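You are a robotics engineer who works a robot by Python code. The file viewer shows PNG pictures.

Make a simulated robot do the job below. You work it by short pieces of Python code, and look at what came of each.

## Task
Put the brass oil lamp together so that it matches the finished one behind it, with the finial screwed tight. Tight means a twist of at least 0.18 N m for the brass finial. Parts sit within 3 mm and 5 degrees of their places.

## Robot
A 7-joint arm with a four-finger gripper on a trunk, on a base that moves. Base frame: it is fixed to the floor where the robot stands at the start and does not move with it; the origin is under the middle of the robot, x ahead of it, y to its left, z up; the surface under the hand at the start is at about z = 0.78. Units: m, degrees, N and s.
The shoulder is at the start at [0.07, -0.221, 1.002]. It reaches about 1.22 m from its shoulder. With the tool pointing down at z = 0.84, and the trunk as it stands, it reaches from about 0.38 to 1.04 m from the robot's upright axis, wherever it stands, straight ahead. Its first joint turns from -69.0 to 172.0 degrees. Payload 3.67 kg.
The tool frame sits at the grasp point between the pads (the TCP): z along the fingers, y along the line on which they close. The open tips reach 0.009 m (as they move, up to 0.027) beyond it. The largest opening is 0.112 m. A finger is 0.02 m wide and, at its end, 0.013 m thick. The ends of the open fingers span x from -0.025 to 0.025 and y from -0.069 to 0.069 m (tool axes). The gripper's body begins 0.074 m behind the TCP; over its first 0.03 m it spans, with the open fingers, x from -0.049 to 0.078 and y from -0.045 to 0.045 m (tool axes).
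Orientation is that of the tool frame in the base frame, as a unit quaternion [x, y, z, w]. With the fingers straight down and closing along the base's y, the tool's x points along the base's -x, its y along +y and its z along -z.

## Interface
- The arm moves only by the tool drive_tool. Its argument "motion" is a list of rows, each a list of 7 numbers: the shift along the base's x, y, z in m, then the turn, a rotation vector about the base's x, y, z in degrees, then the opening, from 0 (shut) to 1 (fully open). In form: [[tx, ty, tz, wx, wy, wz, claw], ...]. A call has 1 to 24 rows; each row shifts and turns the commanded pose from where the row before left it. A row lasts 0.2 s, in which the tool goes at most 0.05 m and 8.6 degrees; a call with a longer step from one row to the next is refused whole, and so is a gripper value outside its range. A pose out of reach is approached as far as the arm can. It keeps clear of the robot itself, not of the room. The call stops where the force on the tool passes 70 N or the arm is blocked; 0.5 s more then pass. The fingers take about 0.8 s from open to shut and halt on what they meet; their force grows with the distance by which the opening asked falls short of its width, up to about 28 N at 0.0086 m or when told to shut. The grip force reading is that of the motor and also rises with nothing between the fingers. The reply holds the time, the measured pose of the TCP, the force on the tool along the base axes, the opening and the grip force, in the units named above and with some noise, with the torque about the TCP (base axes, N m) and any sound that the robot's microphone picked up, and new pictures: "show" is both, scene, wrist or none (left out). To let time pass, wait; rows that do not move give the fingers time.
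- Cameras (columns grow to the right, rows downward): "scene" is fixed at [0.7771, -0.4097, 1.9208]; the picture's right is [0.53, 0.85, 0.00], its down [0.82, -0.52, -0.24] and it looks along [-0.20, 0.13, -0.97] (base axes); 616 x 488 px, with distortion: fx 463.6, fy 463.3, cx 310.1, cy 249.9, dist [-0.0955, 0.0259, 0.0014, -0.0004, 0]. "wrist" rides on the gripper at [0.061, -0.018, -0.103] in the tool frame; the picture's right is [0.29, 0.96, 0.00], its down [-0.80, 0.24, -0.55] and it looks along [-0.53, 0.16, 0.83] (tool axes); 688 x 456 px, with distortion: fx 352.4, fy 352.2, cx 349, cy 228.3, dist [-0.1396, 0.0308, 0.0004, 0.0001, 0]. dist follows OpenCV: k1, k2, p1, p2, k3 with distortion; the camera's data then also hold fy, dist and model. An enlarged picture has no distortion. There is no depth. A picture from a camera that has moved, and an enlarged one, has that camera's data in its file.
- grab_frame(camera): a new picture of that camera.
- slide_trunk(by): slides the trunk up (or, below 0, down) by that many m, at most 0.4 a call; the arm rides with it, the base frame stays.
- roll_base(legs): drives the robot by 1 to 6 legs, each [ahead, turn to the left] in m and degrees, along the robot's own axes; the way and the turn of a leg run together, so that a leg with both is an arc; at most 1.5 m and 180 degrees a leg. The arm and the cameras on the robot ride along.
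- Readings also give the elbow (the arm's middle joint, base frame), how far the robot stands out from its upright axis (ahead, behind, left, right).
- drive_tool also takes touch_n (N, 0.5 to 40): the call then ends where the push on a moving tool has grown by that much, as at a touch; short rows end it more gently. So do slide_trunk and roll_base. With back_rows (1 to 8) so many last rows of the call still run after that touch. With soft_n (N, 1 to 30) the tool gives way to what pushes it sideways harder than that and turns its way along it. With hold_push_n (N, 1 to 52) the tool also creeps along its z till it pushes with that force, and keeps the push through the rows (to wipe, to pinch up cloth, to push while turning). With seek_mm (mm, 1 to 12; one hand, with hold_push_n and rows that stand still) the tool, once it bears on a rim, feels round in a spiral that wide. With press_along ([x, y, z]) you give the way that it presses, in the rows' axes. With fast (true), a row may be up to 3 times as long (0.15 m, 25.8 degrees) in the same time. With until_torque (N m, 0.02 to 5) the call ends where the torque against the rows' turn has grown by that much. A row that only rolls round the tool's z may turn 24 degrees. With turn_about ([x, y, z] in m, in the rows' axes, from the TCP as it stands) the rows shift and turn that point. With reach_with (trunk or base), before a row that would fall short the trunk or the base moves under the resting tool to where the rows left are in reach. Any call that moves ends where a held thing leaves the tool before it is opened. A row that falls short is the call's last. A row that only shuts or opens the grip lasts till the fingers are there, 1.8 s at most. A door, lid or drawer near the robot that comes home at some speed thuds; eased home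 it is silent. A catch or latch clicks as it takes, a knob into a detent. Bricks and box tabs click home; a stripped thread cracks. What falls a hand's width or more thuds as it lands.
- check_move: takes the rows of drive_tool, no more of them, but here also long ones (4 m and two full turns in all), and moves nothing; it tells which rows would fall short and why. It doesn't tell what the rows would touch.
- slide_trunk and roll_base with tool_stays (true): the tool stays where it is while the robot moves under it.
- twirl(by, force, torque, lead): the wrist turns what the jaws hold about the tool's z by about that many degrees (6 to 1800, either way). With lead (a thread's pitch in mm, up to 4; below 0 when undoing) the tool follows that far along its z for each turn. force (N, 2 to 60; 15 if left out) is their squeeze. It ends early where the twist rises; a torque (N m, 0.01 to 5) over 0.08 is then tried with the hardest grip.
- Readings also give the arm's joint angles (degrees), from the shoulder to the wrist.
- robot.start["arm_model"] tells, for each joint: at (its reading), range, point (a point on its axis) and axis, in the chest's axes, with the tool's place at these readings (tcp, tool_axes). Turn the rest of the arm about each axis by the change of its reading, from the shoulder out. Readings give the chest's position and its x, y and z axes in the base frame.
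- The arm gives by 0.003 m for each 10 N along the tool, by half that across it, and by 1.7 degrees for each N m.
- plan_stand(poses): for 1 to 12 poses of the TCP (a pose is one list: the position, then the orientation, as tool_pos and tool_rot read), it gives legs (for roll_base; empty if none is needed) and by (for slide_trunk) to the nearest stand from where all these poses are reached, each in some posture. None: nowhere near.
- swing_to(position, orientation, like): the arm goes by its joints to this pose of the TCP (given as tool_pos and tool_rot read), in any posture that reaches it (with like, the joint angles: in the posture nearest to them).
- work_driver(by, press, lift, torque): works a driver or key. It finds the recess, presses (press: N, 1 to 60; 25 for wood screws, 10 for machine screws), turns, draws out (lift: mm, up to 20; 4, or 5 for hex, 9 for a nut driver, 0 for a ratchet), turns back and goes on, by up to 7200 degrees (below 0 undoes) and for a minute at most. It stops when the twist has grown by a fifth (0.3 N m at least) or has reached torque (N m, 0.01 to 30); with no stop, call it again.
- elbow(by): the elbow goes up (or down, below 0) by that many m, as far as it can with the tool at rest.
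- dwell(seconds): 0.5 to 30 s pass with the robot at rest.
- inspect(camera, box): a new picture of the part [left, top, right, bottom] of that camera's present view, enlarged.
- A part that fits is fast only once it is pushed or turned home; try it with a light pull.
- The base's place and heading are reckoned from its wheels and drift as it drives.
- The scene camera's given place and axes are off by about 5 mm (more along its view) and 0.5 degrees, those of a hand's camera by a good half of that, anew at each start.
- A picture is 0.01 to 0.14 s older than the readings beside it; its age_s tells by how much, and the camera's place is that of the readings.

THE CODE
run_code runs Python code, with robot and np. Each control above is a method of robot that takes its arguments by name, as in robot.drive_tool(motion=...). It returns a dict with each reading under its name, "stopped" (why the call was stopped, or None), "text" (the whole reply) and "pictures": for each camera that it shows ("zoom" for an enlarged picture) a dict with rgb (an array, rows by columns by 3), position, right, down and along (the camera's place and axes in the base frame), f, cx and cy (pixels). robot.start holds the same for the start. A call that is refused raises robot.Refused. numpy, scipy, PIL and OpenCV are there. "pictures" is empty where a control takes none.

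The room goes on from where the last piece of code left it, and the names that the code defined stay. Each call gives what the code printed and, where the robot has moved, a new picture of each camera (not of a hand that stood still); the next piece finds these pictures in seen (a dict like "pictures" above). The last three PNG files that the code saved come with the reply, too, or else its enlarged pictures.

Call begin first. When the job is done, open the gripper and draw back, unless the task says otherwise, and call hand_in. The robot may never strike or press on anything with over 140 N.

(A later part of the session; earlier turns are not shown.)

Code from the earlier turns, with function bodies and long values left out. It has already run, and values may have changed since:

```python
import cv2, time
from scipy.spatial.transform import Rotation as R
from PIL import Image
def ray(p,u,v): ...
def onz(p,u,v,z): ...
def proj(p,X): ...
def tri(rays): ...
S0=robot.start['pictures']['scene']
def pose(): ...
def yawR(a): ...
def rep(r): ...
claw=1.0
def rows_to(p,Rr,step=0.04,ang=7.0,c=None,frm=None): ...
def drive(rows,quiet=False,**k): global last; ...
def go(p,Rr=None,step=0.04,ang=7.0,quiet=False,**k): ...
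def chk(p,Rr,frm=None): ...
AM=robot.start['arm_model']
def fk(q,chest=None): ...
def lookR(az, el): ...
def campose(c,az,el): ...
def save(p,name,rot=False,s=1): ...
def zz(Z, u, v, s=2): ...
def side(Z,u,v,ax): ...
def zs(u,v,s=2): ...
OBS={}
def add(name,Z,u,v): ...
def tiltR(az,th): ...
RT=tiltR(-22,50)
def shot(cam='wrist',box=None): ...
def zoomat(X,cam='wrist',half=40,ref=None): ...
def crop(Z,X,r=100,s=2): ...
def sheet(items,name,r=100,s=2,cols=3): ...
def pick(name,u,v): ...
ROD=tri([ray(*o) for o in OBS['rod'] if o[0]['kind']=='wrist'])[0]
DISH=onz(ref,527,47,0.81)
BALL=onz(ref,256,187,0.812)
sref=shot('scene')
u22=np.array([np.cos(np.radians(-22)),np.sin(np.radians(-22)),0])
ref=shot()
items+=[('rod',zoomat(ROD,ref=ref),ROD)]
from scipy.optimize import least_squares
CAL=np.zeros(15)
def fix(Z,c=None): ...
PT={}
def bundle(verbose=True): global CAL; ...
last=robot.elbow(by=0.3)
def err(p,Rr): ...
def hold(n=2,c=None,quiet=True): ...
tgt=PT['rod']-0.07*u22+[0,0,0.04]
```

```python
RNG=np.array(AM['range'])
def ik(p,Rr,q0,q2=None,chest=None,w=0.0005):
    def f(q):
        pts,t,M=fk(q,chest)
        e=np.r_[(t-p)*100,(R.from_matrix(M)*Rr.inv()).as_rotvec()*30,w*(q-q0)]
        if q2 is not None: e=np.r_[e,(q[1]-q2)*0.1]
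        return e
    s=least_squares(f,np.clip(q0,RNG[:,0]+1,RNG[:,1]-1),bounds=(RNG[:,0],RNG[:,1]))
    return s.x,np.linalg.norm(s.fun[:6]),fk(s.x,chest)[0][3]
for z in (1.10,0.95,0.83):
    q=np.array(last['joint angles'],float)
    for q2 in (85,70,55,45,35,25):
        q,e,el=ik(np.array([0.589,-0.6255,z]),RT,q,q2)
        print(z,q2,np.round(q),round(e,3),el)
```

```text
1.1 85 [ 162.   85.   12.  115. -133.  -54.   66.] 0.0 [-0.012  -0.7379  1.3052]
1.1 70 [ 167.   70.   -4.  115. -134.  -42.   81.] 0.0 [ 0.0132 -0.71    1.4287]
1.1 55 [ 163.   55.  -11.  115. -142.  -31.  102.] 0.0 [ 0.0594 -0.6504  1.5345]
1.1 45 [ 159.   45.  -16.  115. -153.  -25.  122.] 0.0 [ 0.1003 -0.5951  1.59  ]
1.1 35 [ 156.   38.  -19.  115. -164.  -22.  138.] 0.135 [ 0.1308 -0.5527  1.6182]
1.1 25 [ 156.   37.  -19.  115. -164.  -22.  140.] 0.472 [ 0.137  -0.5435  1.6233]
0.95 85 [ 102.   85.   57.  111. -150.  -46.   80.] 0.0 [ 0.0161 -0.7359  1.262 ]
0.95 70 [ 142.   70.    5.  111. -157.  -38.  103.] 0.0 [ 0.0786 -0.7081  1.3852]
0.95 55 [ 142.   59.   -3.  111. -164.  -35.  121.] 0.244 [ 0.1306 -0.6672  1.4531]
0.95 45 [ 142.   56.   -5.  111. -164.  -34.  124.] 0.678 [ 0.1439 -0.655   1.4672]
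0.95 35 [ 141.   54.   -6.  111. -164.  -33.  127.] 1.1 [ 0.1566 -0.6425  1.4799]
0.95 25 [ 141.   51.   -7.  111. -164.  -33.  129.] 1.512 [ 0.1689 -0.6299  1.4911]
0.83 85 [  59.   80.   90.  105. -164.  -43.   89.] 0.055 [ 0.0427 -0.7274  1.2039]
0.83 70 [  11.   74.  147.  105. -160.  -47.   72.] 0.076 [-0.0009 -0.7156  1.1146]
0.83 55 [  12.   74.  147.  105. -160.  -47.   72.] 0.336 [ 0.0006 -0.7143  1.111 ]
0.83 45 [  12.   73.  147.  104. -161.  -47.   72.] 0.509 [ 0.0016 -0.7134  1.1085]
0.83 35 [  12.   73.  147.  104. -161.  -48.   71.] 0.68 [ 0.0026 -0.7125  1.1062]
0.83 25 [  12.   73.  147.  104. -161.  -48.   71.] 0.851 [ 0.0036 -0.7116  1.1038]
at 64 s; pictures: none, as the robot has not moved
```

```python
go(PT['rod']-0.09*u22+[0,0,0.12],RT)
def grip(c,n=1,quiet=False):
    global claw
    claw=c
    return drive([[0,0,0,0,0,0,c]]*n,quiet=quiet)
def toolcam(Z):
    F=fix(Z); p,Rr=Z['tool']; o=dict(F)
    o['position']=Rr.inv().apply(F['position']-p)
    for k in('right','down','along'): o[k]=Rr.inv().apply(F[k])
    return o
FG={}
ims=[]
for c in (0.7,0.52,0.43,0.25):
    grip(c,2); Z=shot(); FG[c]=(Z,last['gripper_width'])
    T=toolcam(Z); w=last['gripper_width']; im=cv2.resize(Z['rgb'][40:340,150:550],None,fx=2,fy=2,interpolation=cv2.INTER_CUBIC)
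    for sy in(-1,1):
        for x in (0.025,0.005,-0.005,-0.025):
            for z in (0,0.01,0.02,0.03):
                u,v=proj(T,[x,sy*w/2,z])[0]
                cv2.circle(im,(int((u-150+.5)*2),int((v-40+.5)*2)),2,(255,0,0) if z==0 else (255,255,0),-1)
    ims.append(im)
Image.fromarray(np.vstack([np.hstack(ims[:2]),np.hstack(ims[2:])])).save('fg.png')
ZF=zoomat(pose()[0]+[0,0,0.03],'scene',half=60); save(ZF,'zf.png',False,2)
```

```text
t 65.5 pos [0.5046, -0.5924, 1.1809] rot [0.173, 0.889, -0.081, 0.417] F [-0.2, -0.3, 0.8] T [0.01, 0.06, 0.02] w 0.112 g 0.0 q [124.4, 96.4, 66.7, 126.8, -127.1, -71.1, 56.8] stop None
t 66.2 pos [0.5047, -0.5914, 1.1803] rot [0.174, 0.889, -0.081, 0.415] F [-0.1, -0.7, 0.6] T [0.01, -0.01, -0.03] w 0.078 g 0.0 q [124.4, 96.4, 66.6, 126.8, -127.1, -71.0, 56.8] stop None
t 67.0 pos [0.505, -0.5912, 1.1813] rot [0.174, 0.89, -0.079, 0.415] F [0.5, -0.8, 0.1] T [0.0, 0.01, 0.01] w 0.0583 g 0.1 q [124.4, 96.5, 66.7, 126.8, -127.0, -71.1, 56.7] stop None
t 67.8 pos [0.5051, -0.5908, 1.1814] rot [0.174, 0.89, -0.079, 0.415] F [-0.1, 0.6, 0.4] T [0.0, 0.0, 0.0] w 0.0481 g 0.1 q [124.4, 96.4, 66.6, 126.7, -127.0, -71.0, 56.8] stop None
t 68.6 pos [0.5053, -0.5913, 1.1811] rot [0.175, 0.89, -0.08, 0.414] F [0.5, 0.1, -0.7] T [0.03, -0.03, -0.02] w 0.028 g 0.0 q [124.4, 96.4, 66.6, 126.7, -127.0, -71.0, 56.8] stop None
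at 69 s; pictures: scene, wrist, fg.png, zf.png
```

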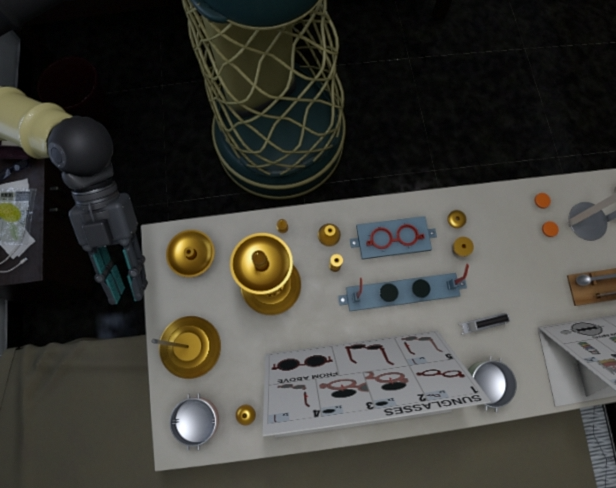

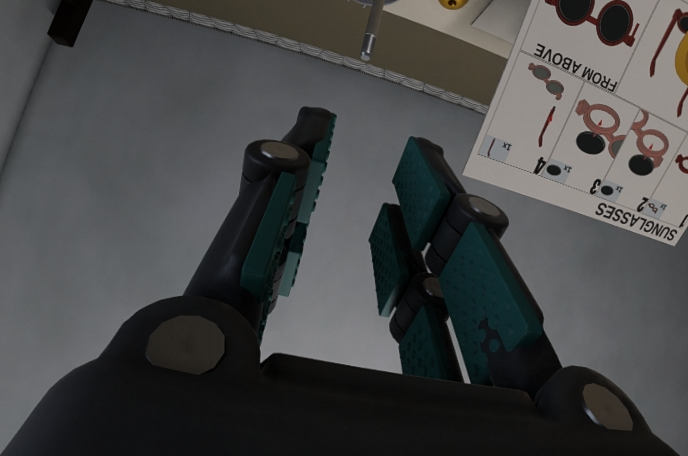

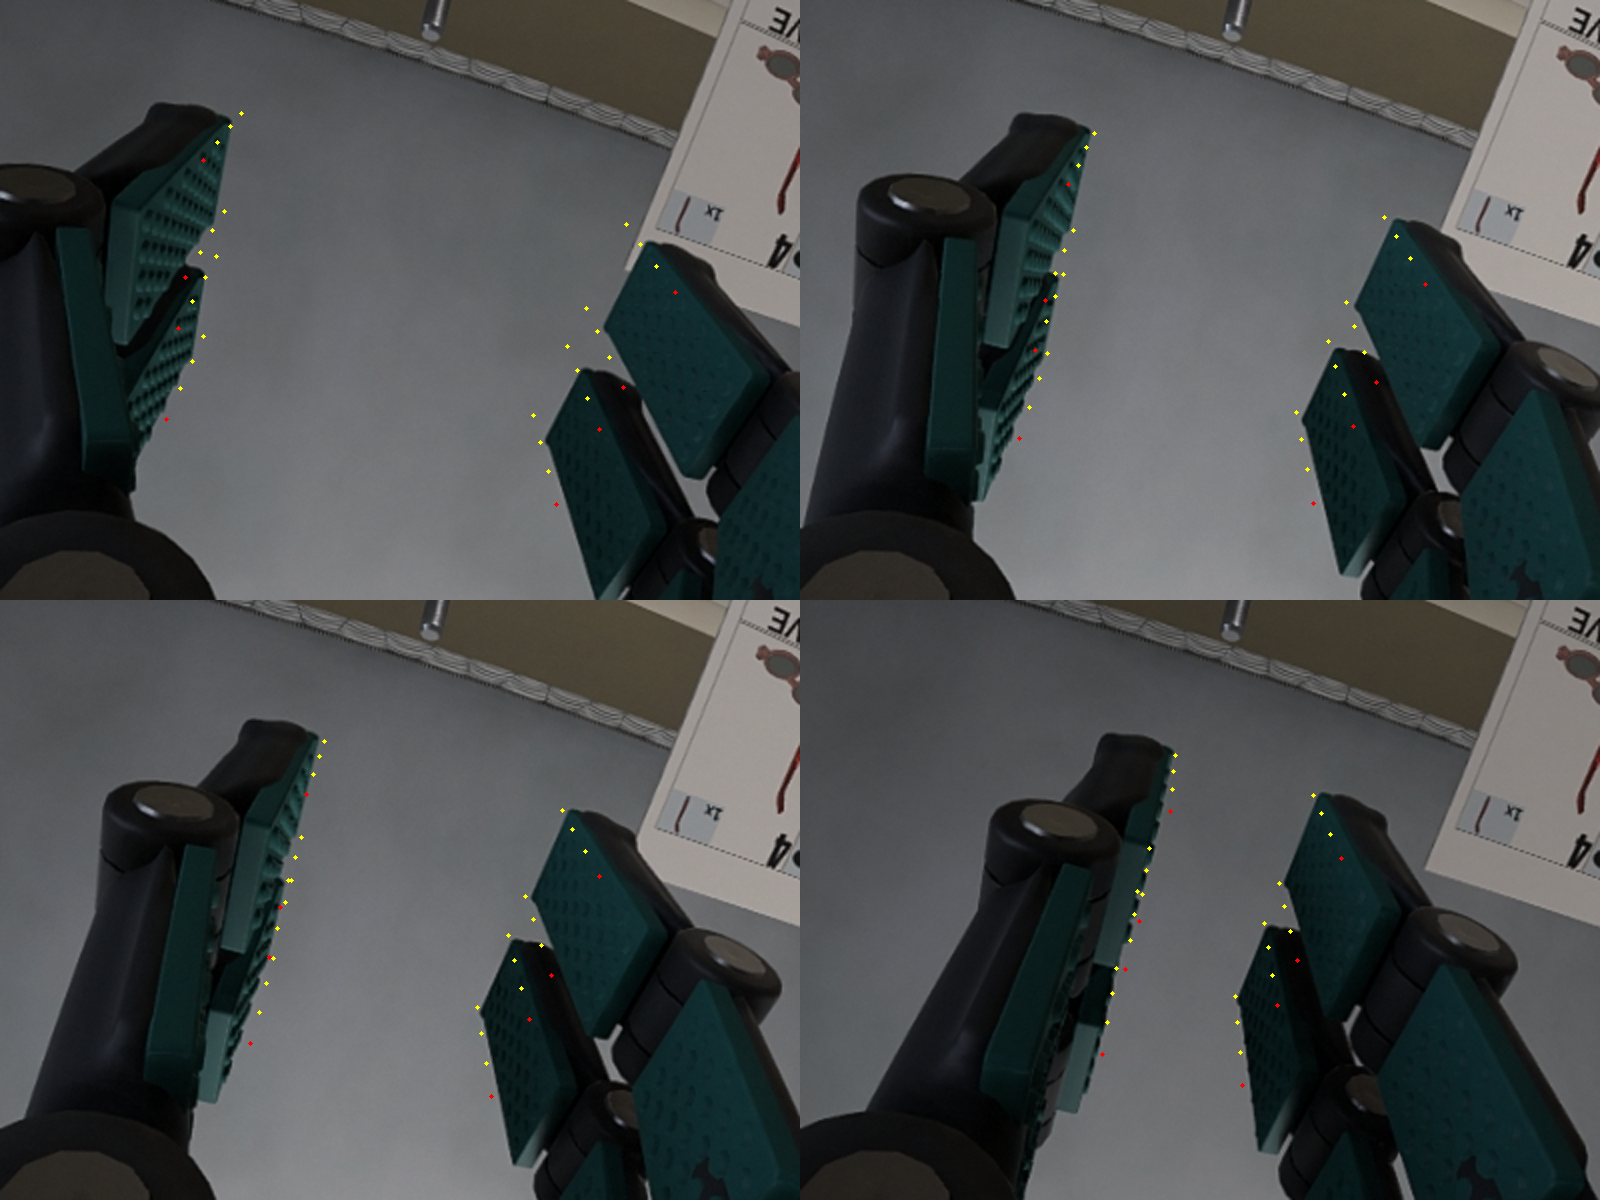

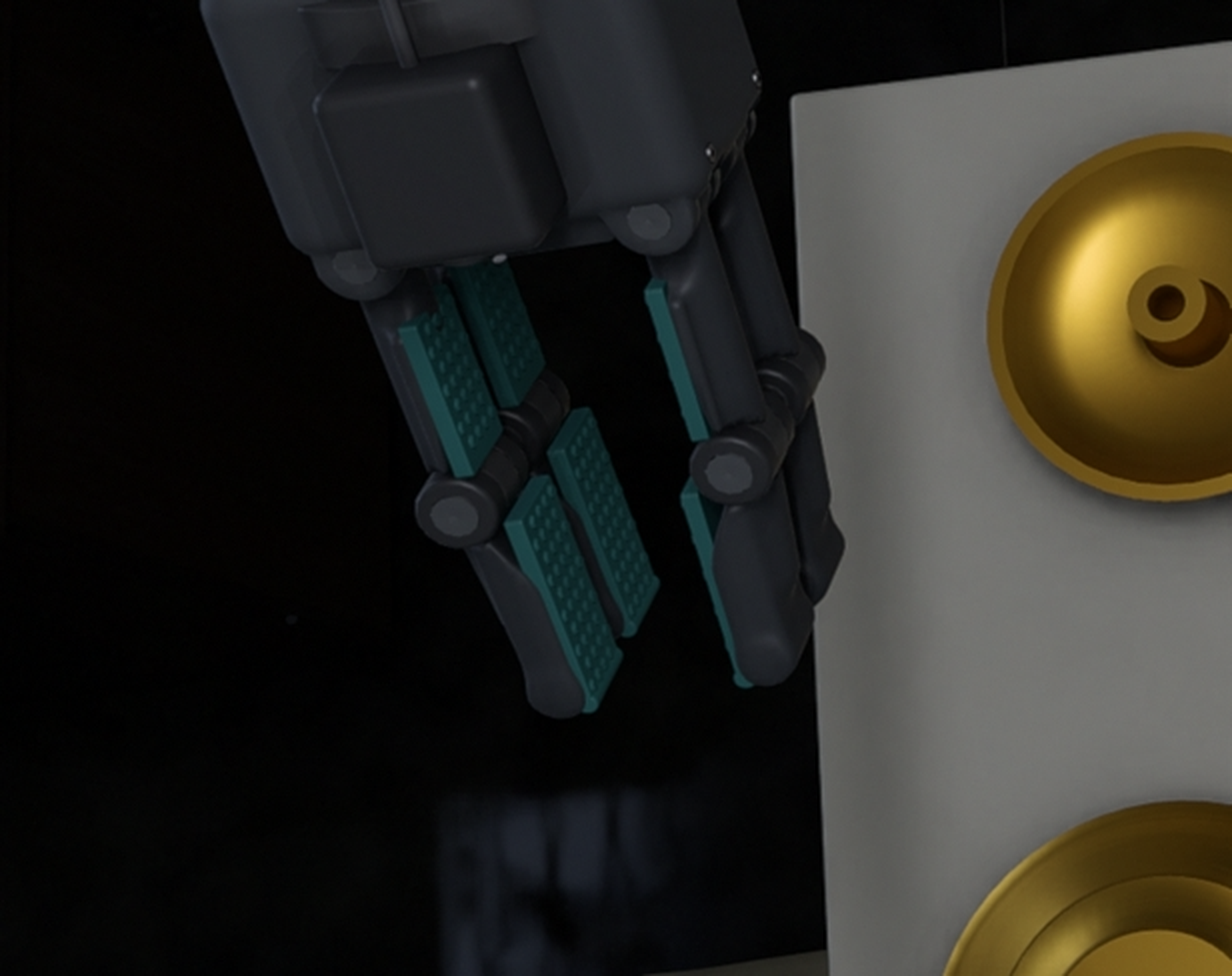

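```python
grip(0.8)
go([0.50,-0.59,1.21],RT,quiet=True)
go([0.52,-0.185,1.21],RT); print(last['elbow'])
go([0.52,-0.185,1.16],tiltR(-22,20)); 
last=robot.slide_trunk(by=-0.20); rep(last); print(last['elbow'])
last=robot.dwell(seconds=0.5)
ref=shot(); items=[(n,zoomat(PT[n],ref=ref),PT[n]) for n in ('bell','col')]
sheet(items,'c3.png',cols=2)
chk([0.525,-0.187,0.815],RT)
```

```text
t 69.5 pos [0.5051, -0.5913, 1.1813] rot [0.176, 0.889, -0.08, 0.415] F [-0.7, -0.1, 0.6] T [0.01, 0.0, 0.02] w 0.0895 g 0.1 q [124.5, 96.4, 66.6, 126.7, -126.9, -71.0, 56.8] stop None
t 73.7 pos [0.5184, -0.1859, 1.2089] rot [0.174, 0.889, -0.078, 0.417] F [-0.6, -0.2, 0.1] T [0.01, -0.04, -0.02] w 0.0895 g 0.1 q [120.2, 48.2, 70.3, 136.1, -121.7, -93.7, 108.6] stop None
[0.269, -0.5877, 1.4373]
t 75.9 pos [0.5197, -0.1852, 1.158] rot [0.189, 0.966, -0.039, 0.171] F [0.3, -0.4, -0.8] T [-0.02, 0.0, -0.01] w 0.0895 g 0.1 q [116.7, 50.0, 73.7, 124.9, -93.6, -86.4, 95.4] stop None
t 78.8 pos [0.5199, -0.1834, 0.9571] rot [0.189, 0.966, -0.039, 0.171] F [0.6, -0.6, -0.1] T [0.0, 0.04, 0.01] w 0.0895 g 0.0 q [115.9, 50.1, 74.2, 125.0, -94.1, -86.7, 95.5] stop None
[0.2683, -0.5984, 1.2049]
every row is in reach
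at 79 s; pictures: scene, wrist, c3.png
```

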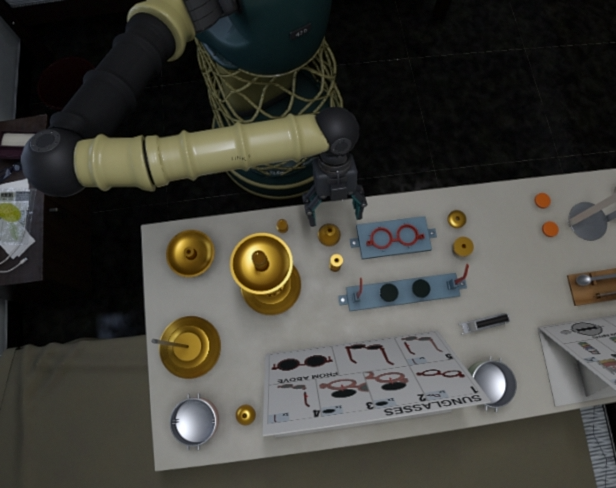

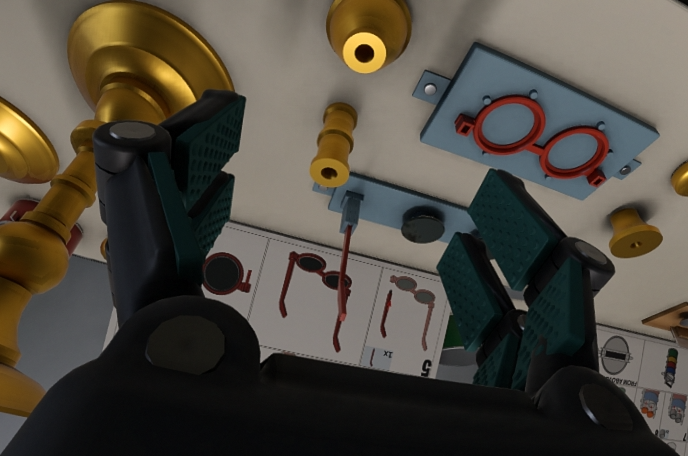

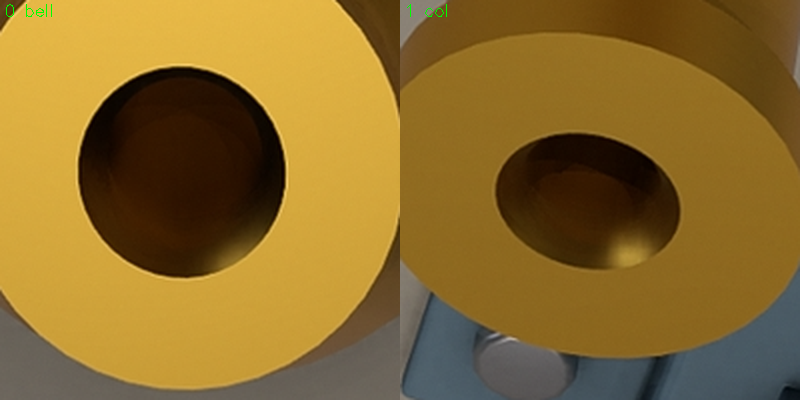

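```python
for uv in [(182,172),(588,201)]: pick('c3.png',*uv)
bundle()
v22=np.array([-u22[1],u22[0],0])
F=fix(ref)
for uv in [(412,95),(424,69),(474,42),(420,140)]:
    X=onz(F,*uv,0.782)-PT['bell']; print(uv,X@u22,X@v22)
def fine(p,Rr,tol=0.5,n=6,gain=0.7,quiet=False):
    for i in range(n):
        e,w=err(p,Rr)
        if np.linalg.norm(e)<tol and np.linalg.norm(w)<0.35: break
        drive([list(gain*e/1000)+list(gain*w)+[claw],[0,0,0,0,0,0,claw]],quiet=True)
    if not quiet: print('fine',i,err(p,Rr))
B=PT['bell'].copy()
grip(0.7)
go([B[0]-0.002,B[1],0.90],RT)
tg=np.array([B[0],B[1],0.85])-0.002*u22
go(tg,RT); fine(tg,RT); print(last['elbow'])
```

```text
col [ 0.6014 -0.2209  0.8496] [('p', 0.6), ('s', 0.1), ('p', 0.5), ('w', 0.1)]
bell [ 0.5255 -0.1905  0.8245] [('p', 0.3), ('s', 0.1), ('w', 0.1)]
disc [0.6616 0.1142 0.7951] [('p', 0.3), ('s', 0.1)]
cup [0.7306 0.0739 0.8184] [('p', 0.1), ('s', 0.1)]
rod [ 0.5894 -0.6258  1.058 ] [('w', 0.7), ('s', 0.1), ('w', 0.9), ('w', 0.3), ('w', 0.6), ('w', 1.2), ('w', 0.3)]
foot [ 0.5893 -0.6254  0.8095] [('w', 0.6), ('s', 0.0), ('w', 0.8), ('w', 1.3), ('w', 0.6)]
ball [ 0.7947 -0.5855  0.8168] [('w', 0.3), ('s', 0.1), ('w', 0.4)]
dish [ 0.3896 -0.5138  0.8156] [('w', 0.0), ('s', 0.0)]
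[-0.0019 -0.0019  0.0018 -0.004  -0.0014  0.0088  0.0009 -0.0038  0.0067
  0.003   0.003  -0.013  -0.0008  0.0056 -0.0071]
(412, 95) 0.041172401966517204 0.04871121161730331
(424, 69) 0.017655607845895965 0.048554527249807924
(474, 42) -0.013404747377827611 0.07281571415240375
(420, 140) 0.0801704122023072 0.0726135039276255
t 79.8 pos [0.5202, -0.1836, 0.9578] rot [0.189, 0.966, -0.039, 0.171] F [0.1, -0.3, -0.5] T [-0.03, 0.01, 0.03] w 0.0788 g 0.0 q [115.9, 50.2, 74.2, 125.0, -94.1, -86.6, 95.4] stop None
t 81.4 pos [0.5238, -0.1919, 0.8981] rot [0.174, 0.891, -0.076, 0.413] F [-0.1, -0.3, 0.9] T [-0.01, -0.01, 0.0] w 0.0788 g 0.1 q [112.2, 47.8, 64.0, 136.8, -133.3, -91.1, 114.0] stop None
t 82.3 pos [0.5249, -0.1901, 0.8499] rot [0.17, 0.89, -0.081, 0.416] F [-1.1, 0.6, 2.5] T [-0.1, -0.06, -0.07] w 0.0788 g 0.7 q [108.0, 46.2, 61.2, 136.1, -139.0, -91.4, 116.9] stop None
fine 5 (array([ 1.2204, -0.6877,  0.4   ]), array([ 0.0794, -0.2778, -0.1893]))
[0.3063, -0.5765, 1.1553]
at 86 s; pictures: scene, wrist
```

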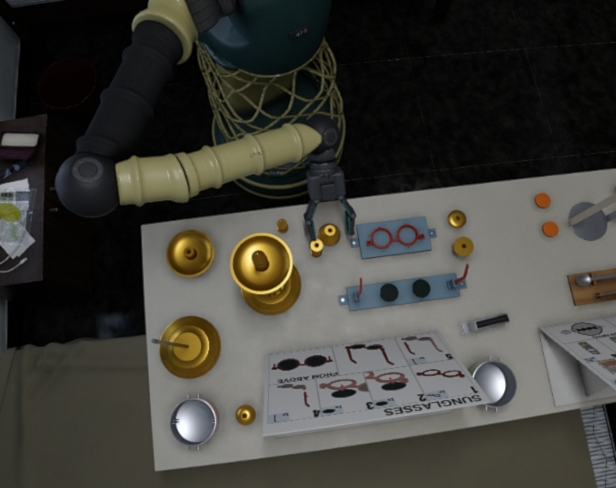

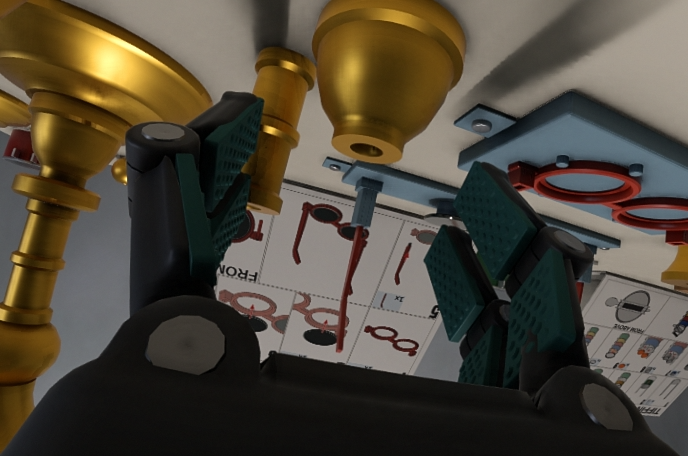

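```python
last=robot.dwell(seconds=1.0); print(last['text'])
ZS5=shot('scene',[285,195,375,275]); save(ZS5,'zs5.png',False,2)
Z8=shot(box=[180,20,480,230]); save(Z8,'z8.png',True,2)
```

```text
time_s: 86.5
tool_pos: [0.5224, -0.1891, 0.8496]
tool_rot: [0.17, 0.891, -0.081, 0.413]
ft_force: [-0.9, 0.0, 0.5]
mean force: [-0.13, 0.15, 0.31]
wrist_torque: [0.01, 0.03, 0.0]
gripper_width: 0.0788
grip_force: 0.1
joint angles: [108.2, 46.4, 61.2, 136.2, -138.6, -91.2, 116.8]
elbow: [0.3063, -0.5765, 1.1553]
trunk travel left (down, up): [-0.5, 0.34]
robot x, y, heading: [-0.1285, 0.0012, -0.2]
stands out: [0.705, 0.28, 0.3, 0.668]
chest position: [-0.132, 0.0009, 1.0537]
chest axes: [[1.0, 0.0012, -0.0001], [-0.0012, 1.0, 0.0004], [0.0001, -0.0004, 1.0]]
at 87 s; pictures: scene, wrist, zs5.png, z8.png
```

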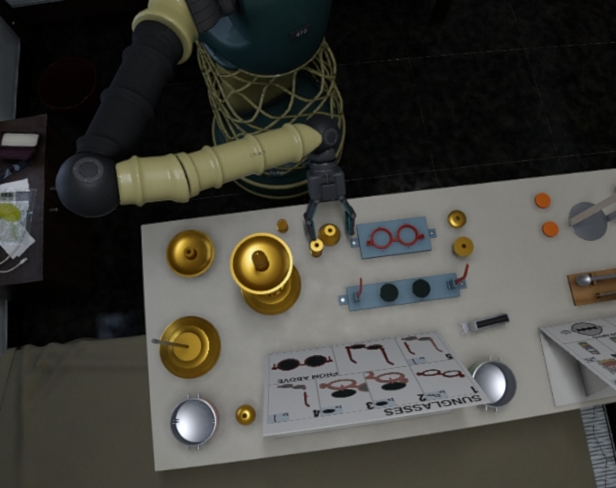

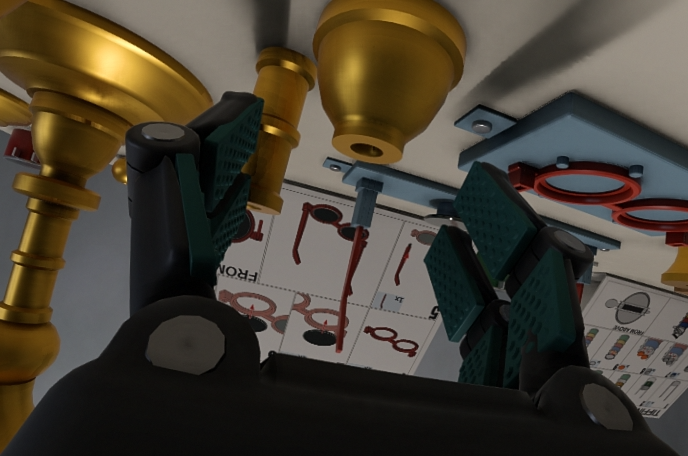

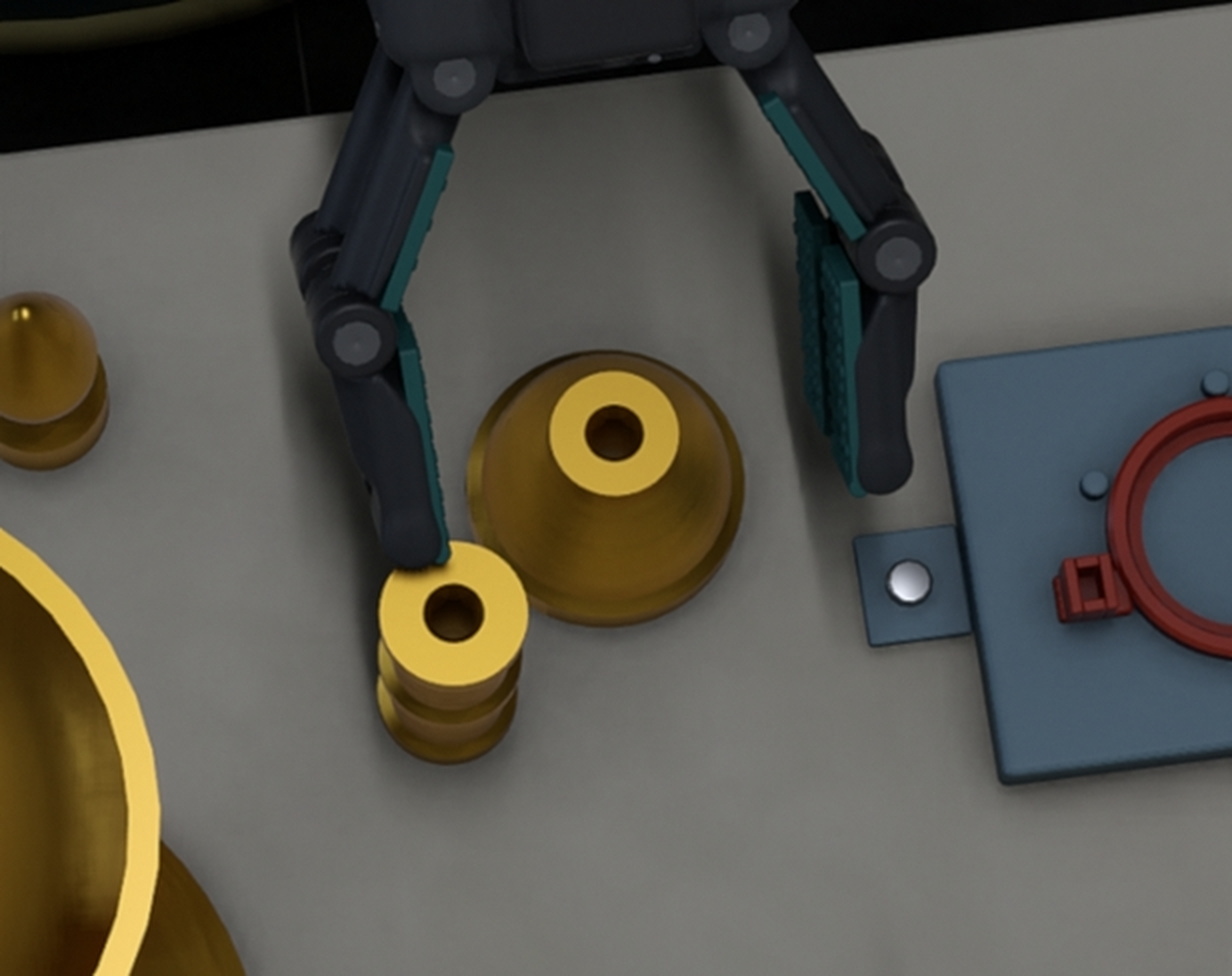

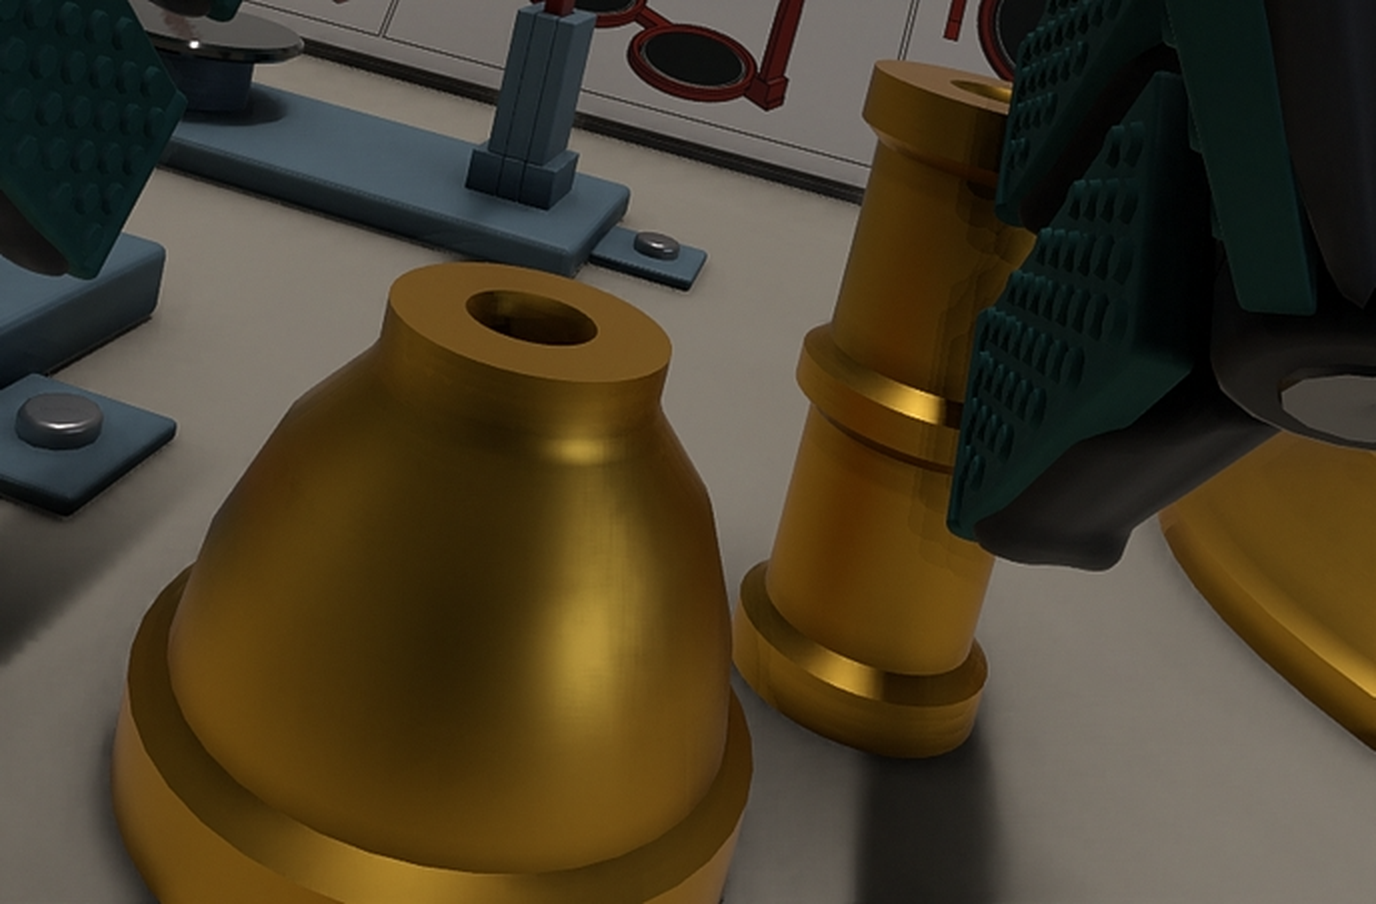

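```python
p,_=pose()
go(p+[0,0,0.02]-0.004*u22,RT,step=0.01)
go(p+[0,0,0.05]-0.03*u22,RT,step=0.02)
last=robot.dwell(seconds=0.5)
add('bell',ZS5,*zs(614,432)); add('bell',Z8,*zz(Z8,532,318))
OBS['col0']=OBS.pop('col')
COL=onz(fix(ZS5),*zs(454,612),0.8496); print(COL,COL-PT['bell'],COL-PT['col'])
ref=shot(); sref=shot('scene')
items=[('col',zoomat(COL,ref=ref),COL),('col',zoomat(COL,'scene',ref=sref),COL),('bell',zoomat(PT['bell'],ref=ref),PT['bell'])]
sheet(items,'c4.png')
d=cv2.absdiff(sref['rgb'],S0['rgb']); Image.fromarray(np.clip(d.astype(int)*3,0,255).astype(np.uint8)).resize((1232,976)).save('diff.png')
```

```text
t 87.6 pos [0.5214, -0.1881, 0.8694] rot [0.178, 0.887, -0.082, 0.418] F [0.9, -0.6, 0.5] T [-0.07, 0.06, 0.02] w 0.0788 g 0.0 q [109.8, 46.5, 62.0, 136.8, -136.9, -92.0, 116.9] stop None
t 88.6 pos [0.4929, -0.1778, 0.9011] rot [0.173, 0.89, -0.081, 0.413] F [-0.1, -0.7, -0.6] T [-0.01, 0.01, 0.02] w 0.0788 g 0.1 q [112.5, 46.2, 64.6, 140.1, -131.9, -94.7, 117.2] stop None
[ 0.5461 -0.2415  0.8496] [ 0.0206 -0.051   0.0251] [-0.0554 -0.0206  0.    ]
at 89 s; pictures: scene, wrist, c4.png, diff.png
```

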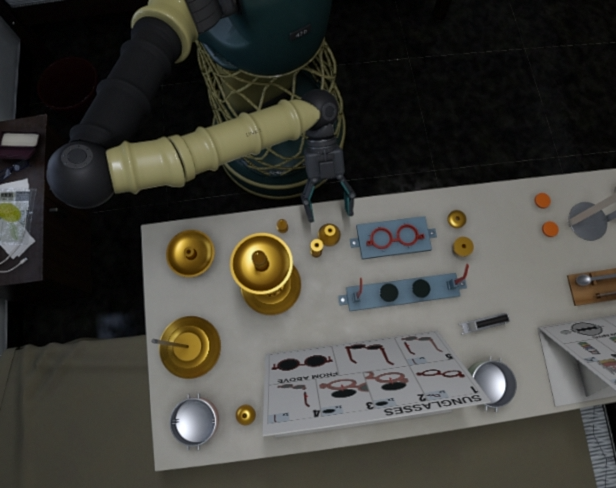

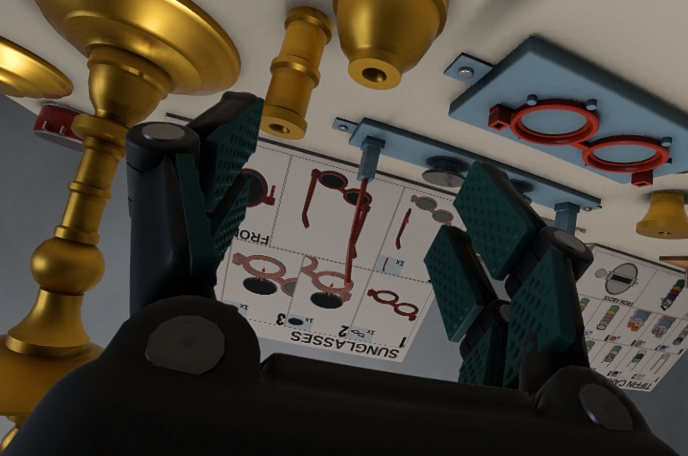

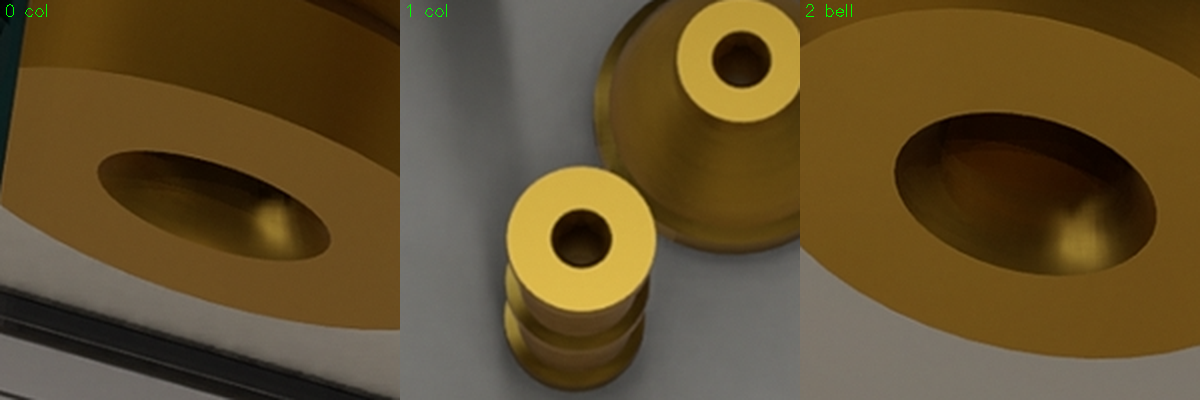

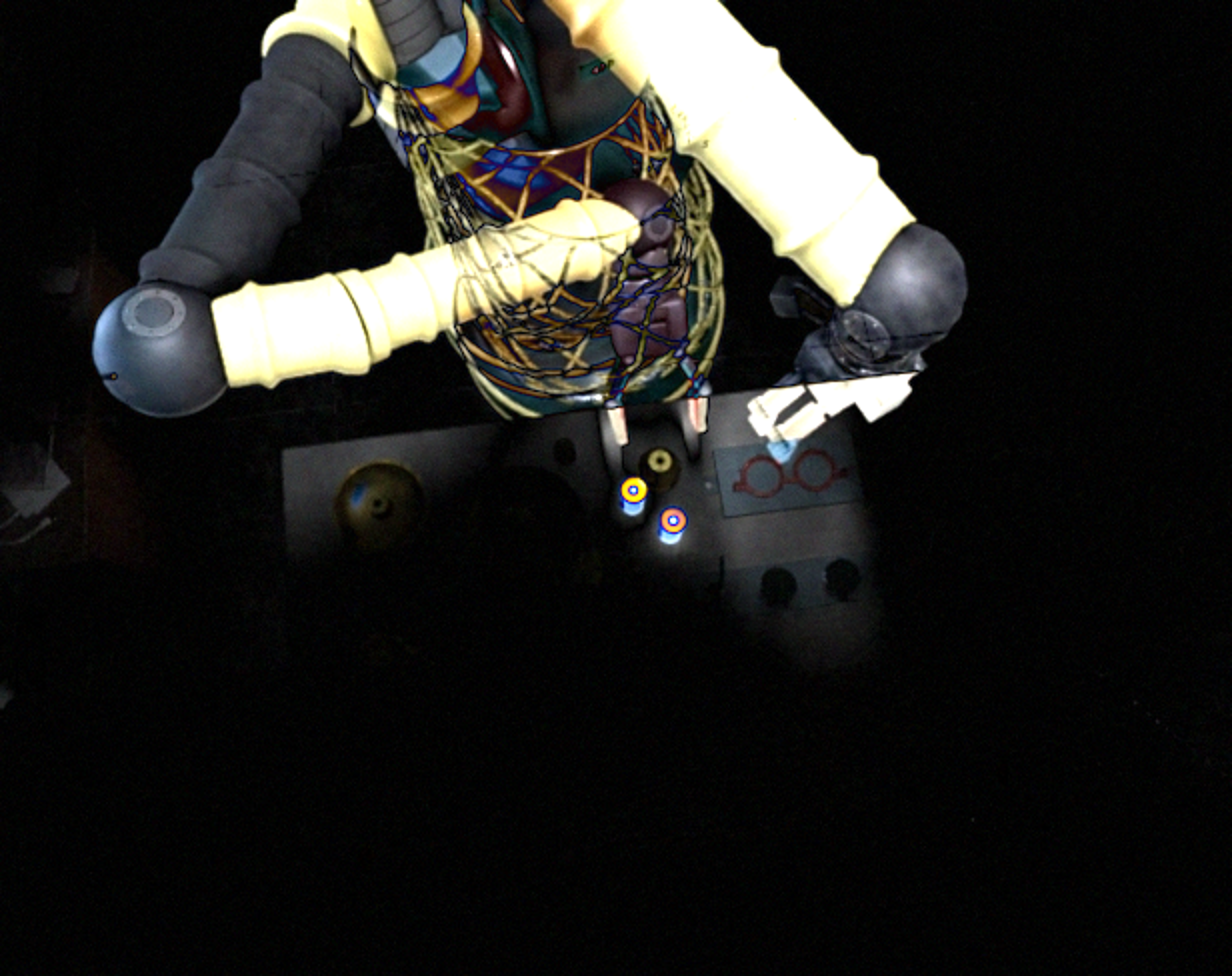

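```python
for uv in [(214,205),(581,238),(1025,194)]: pick('c4.png',*uv)
bundle()
def uvec(az): return np.array([np.cos(np.radians(az)),np.sin(np.radians(az)),0.])
AZB=-55; RB=tiltR(AZB,50); B=PT['bell'].copy()
tg=np.array([B[0],B[1],0.90])-0.002*uvec(AZB)
chk(tg,RB); chk(tg-[0,0,0.09],RB)
print(ik(tg-[0,0,0.09],RB,np.array(last['joint angles'],float)))
```

```text
bell [ 0.5252 -0.1909  0.8245] [('p', 0.3), ('s', 0.1), ('w', 0.5), ('s', 0.1), ('w', 1.5), ('w', 0.4)]
disc [0.6607 0.1137 0.7949] [('p', 0.3), ('s', 0.1)]
cup [0.7298 0.0736 0.8183] [('p', 0.1), ('s', 0.1)]
rod [ 0.5894 -0.6257  1.0577] [('w', 0.7), ('s', 0.1), ('w', 0.9), ('w', 0.4), ('w', 0.5), ('w', 1.3), ('w', 0.4)]
foot [ 0.5894 -0.6256  0.8086] [('w', 0.5), ('s', 0.0), ('w', 0.9), ('w', 0.9), ('w', 0.8)]
ball [ 0.7948 -0.5854  0.8163] [('w', 0.6), ('s', 0.1), ('w', 0.5)]
dish [ 0.3898 -0.5142  0.8152] [('w', 0.0), ('s', 0.0)]
col0 [ 0.6011 -0.221   0.8496] [('p', 0.5), ('s', 0.1), ('p', 0.6), ('w', 0.2)]
col [ 0.5456 -0.2418  0.849 ] [('w', 0.1), ('s', 0.1)]
[-0.0016 -0.0022  0.0021 -0.0042 -0.002   0.0073  0.0011 -0.0052  0.0075
  0.0018  0.0026 -0.0145 -0.0014  0.0046 -0.0062]
every row is in reach
every row is in reach
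(array([ 101.2049,   35.5815,   64.7064,  125.1215, -122.6337, -110.4134,
        143.1492]), np.float64(2.4987812705842127e-05), array([ 0.3755, -0.4977,  1.1226]))
at 89 s; pictures: scene, wrist
```

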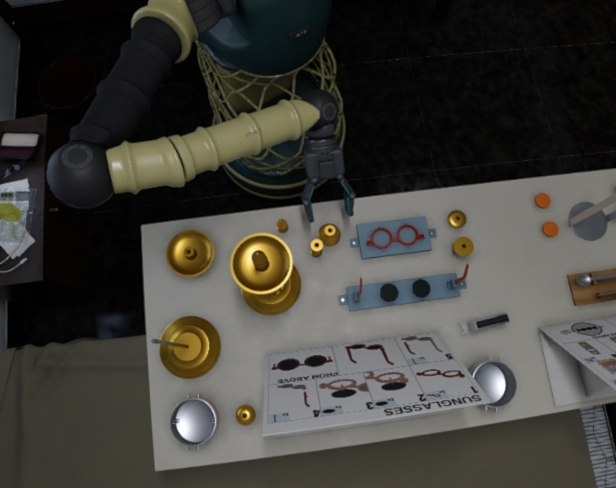

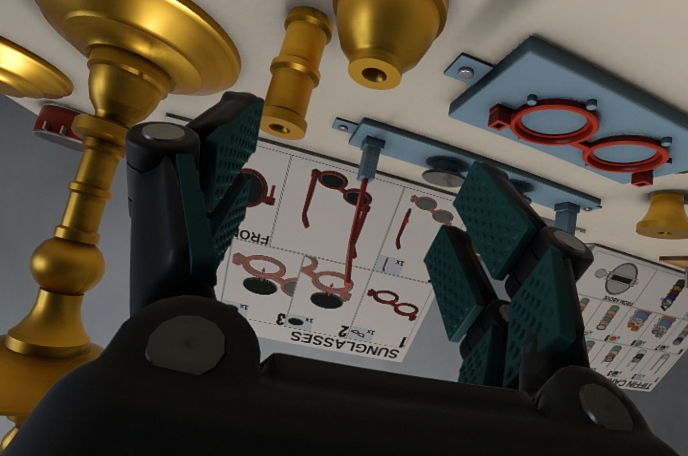

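```python
MODEL=np.array([0.561,-0.376])
def clear(q=None):
    q=last['joint angles'] if q is None else q
    pts,t,M=fk(q); out=[]
    P=np.vstack([np.linspace(pts[1],pts[3],30),np.linspace(pts[3],pts[5],30)])
    for ax,prof in ((MODEL,[(0.78,.075),(0.85,.03),(0.95,.025),(1.03,.062),(1.08,.015),(1.114,0)]),(PT['rod'][:2],[(0.9,.004),(0.98,.004),(1.06,.004)])):
        r=np.linalg.norm(P[:,:2]-ax,axis=1)
        out.append(round(float(min(np.hypot(r-rr,P[:,2]-z).min() for z,rr in prof)),3))
    return out  # centre-line distances; arm radius is about 0.06
AZB=-52; RB=tiltR(AZB,50)
tg=np.array([B[0],B[1],0.90])-0.002*uvec(AZB)
print(clear())
go(tg,RB,ang=5); print(last['elbow'],clear())
tg[2]=0.85
go(tg,RB,step=0.01,touch_n=3); fine(tg,RB,tol=0.8,n=3); print(last['elbow'],clear())
ZS6=shot('scene',[285,195,375,275]); save(ZS6,'zs6.png',False,2)
```

```text
[0.201, 0.316]
t 90.7 pos [0.5255, -0.1894, 0.8991] rot [0.395, 0.815, -0.186, 0.38] F [-0.7, -0.4, -0.4] T [-0.01, 0.0, -0.02] w 0.0788 g 0.0 q [120.2, 32.7, 55.0, 127.5, -111.6, -100.5, 141.4] stop None
[0.3419, -0.4764, 1.2648] [0.192, 0.35]
t 93.3 pos [0.5243, -0.1879, 0.8501] rot [0.395, 0.816, -0.181, 0.381] F [0.1, -0.5, -0.4] T [0.01, -0.05, 0.0] w 0.0788 g 0.0 q [116.8, 31.0, 52.1, 127.3, -115.0, -98.7, 145.5] stop None
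fine 2 (array([ 1.0789, -0.0337, -0.3   ]), array([-0.195 ,  0.1982,  0.2661]))
[0.36, -0.4659, 1.2347] [0.168, 0.329]
at 95 s; pictures: scene, wrist, zs6.png
```

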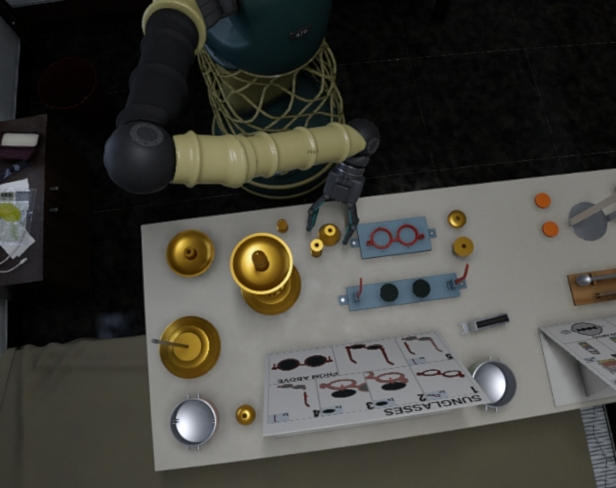

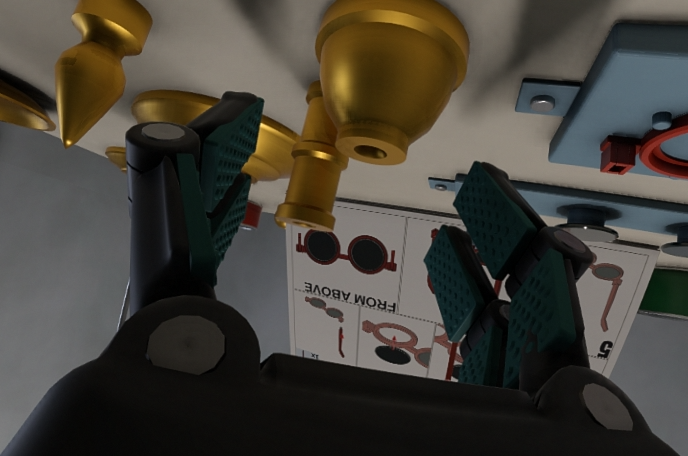

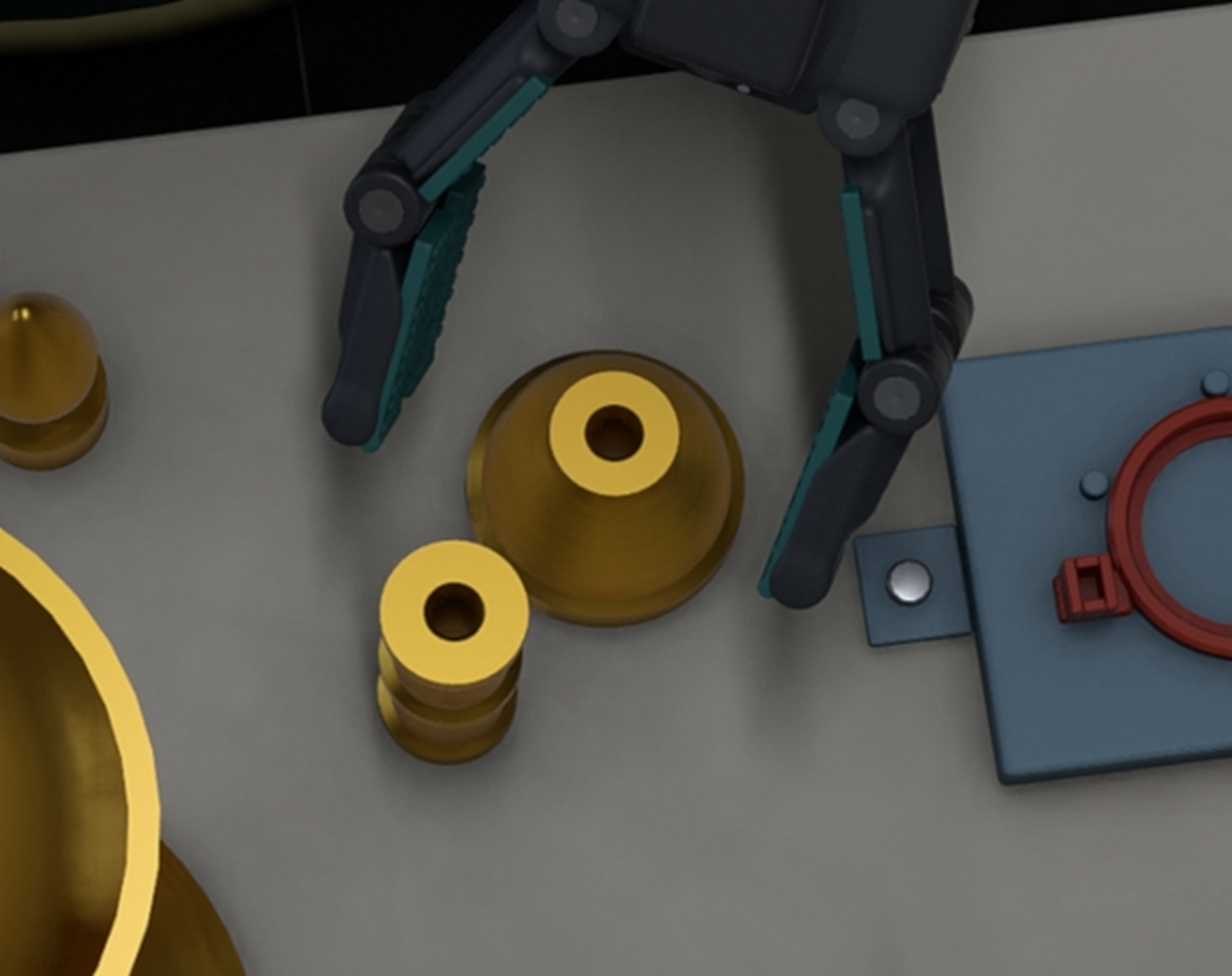

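```python
grip(0.63)
Zb=zoomat(PT['bell']); items=[('bell',Zb,PT['bell'])]
def trunk(by,quiet=False,**k):
    global last
    last=robot.slide_trunk(by=float(by),**k)
    if not quiet: rep(last)
    return last
def force(s=0.6):
    global last
    last=robot.dwell(seconds=s); return np.array(last['mean force'])
trunk(-0.028,touch_n=3); print(force())
trunk(-0.014,touch_n=2.5); print(last['text']); print(force(),pose()[0])
sheet(items,'c5.png',r=130,cols=1)
```

```text
t 95.6 pos [0.5242, -0.1902, 0.8492] rot [0.4, 0.814, -0.184, 0.379] F [0.8, 0.2, 0.0] T [-0.02, 0.01, -0.03] w 0.0707 g 0.0 q [116.7, 31.4, 52.5, 127.2, -114.9, -99.0, 145.4] stop None
t 98.0 pos [0.524, -0.1892, 0.8232] rot [0.4, 0.814, -0.184, 0.379] F [0.1, -0.2, 0.0] T [0.01, 0.0, 0.01] w 0.0707 g 0.0 q [116.7, 31.3, 52.4, 127.2, -114.9, -98.9, 145.5] stop None
[0.21 0.14 0.2 ]
t 100.0 pos [0.5229, -0.1904, 0.8142] rot [0.399, 0.814, -0.185, 0.379] F [1.0, 0.2, 2.5] T [-0.08, 0.05, 0.01] w 0.0707 g 0.1 q [116.5, 31.4, 52.5, 127.2, -114.9, -99.2, 145.3] stop the force on the tool changed by as much as was asked; the commanded pose is now the measured one
time_s: 100.0
tool_pos: [0.5229, -0.1904, 0.8142]
tool_rot: [0.399, 0.814, -0.185, 0.379]
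ft_force: [1.0, 0.2, 2.5]
wrist_torque: [-0.08, 0.05, 0.01]
gripper_width: 0.0707
grip_force: 0.1
joint angles: [116.5, 31.4, 52.5, 127.2, -114.9, -99.2, 145.3]
elbow: [0.3607, -0.4657, 1.2024]
trunk travel left (down, up): [-0.465, 0.375]
robot x, y, heading: [-0.1285, 0.0012, -0.2]
stands out: [0.714, 0.28, 0.3, 0.561]
chest position: [-0.1316, 0.0003, 1.0169]
chest axes: [[1.0, 0.0012, 0.0], [-0.0012, 1.0, 0.0003], [0.0, -0.0003, 1.0]]
stopped: the force on the tool changed by as much as was asked; the commanded pose is now the measured one
[ 0.58 -0.11  1.65] [ 0.5229 -0.1904  0.8142]
at 101 s; pictures: scene, wrist, c5.png
```

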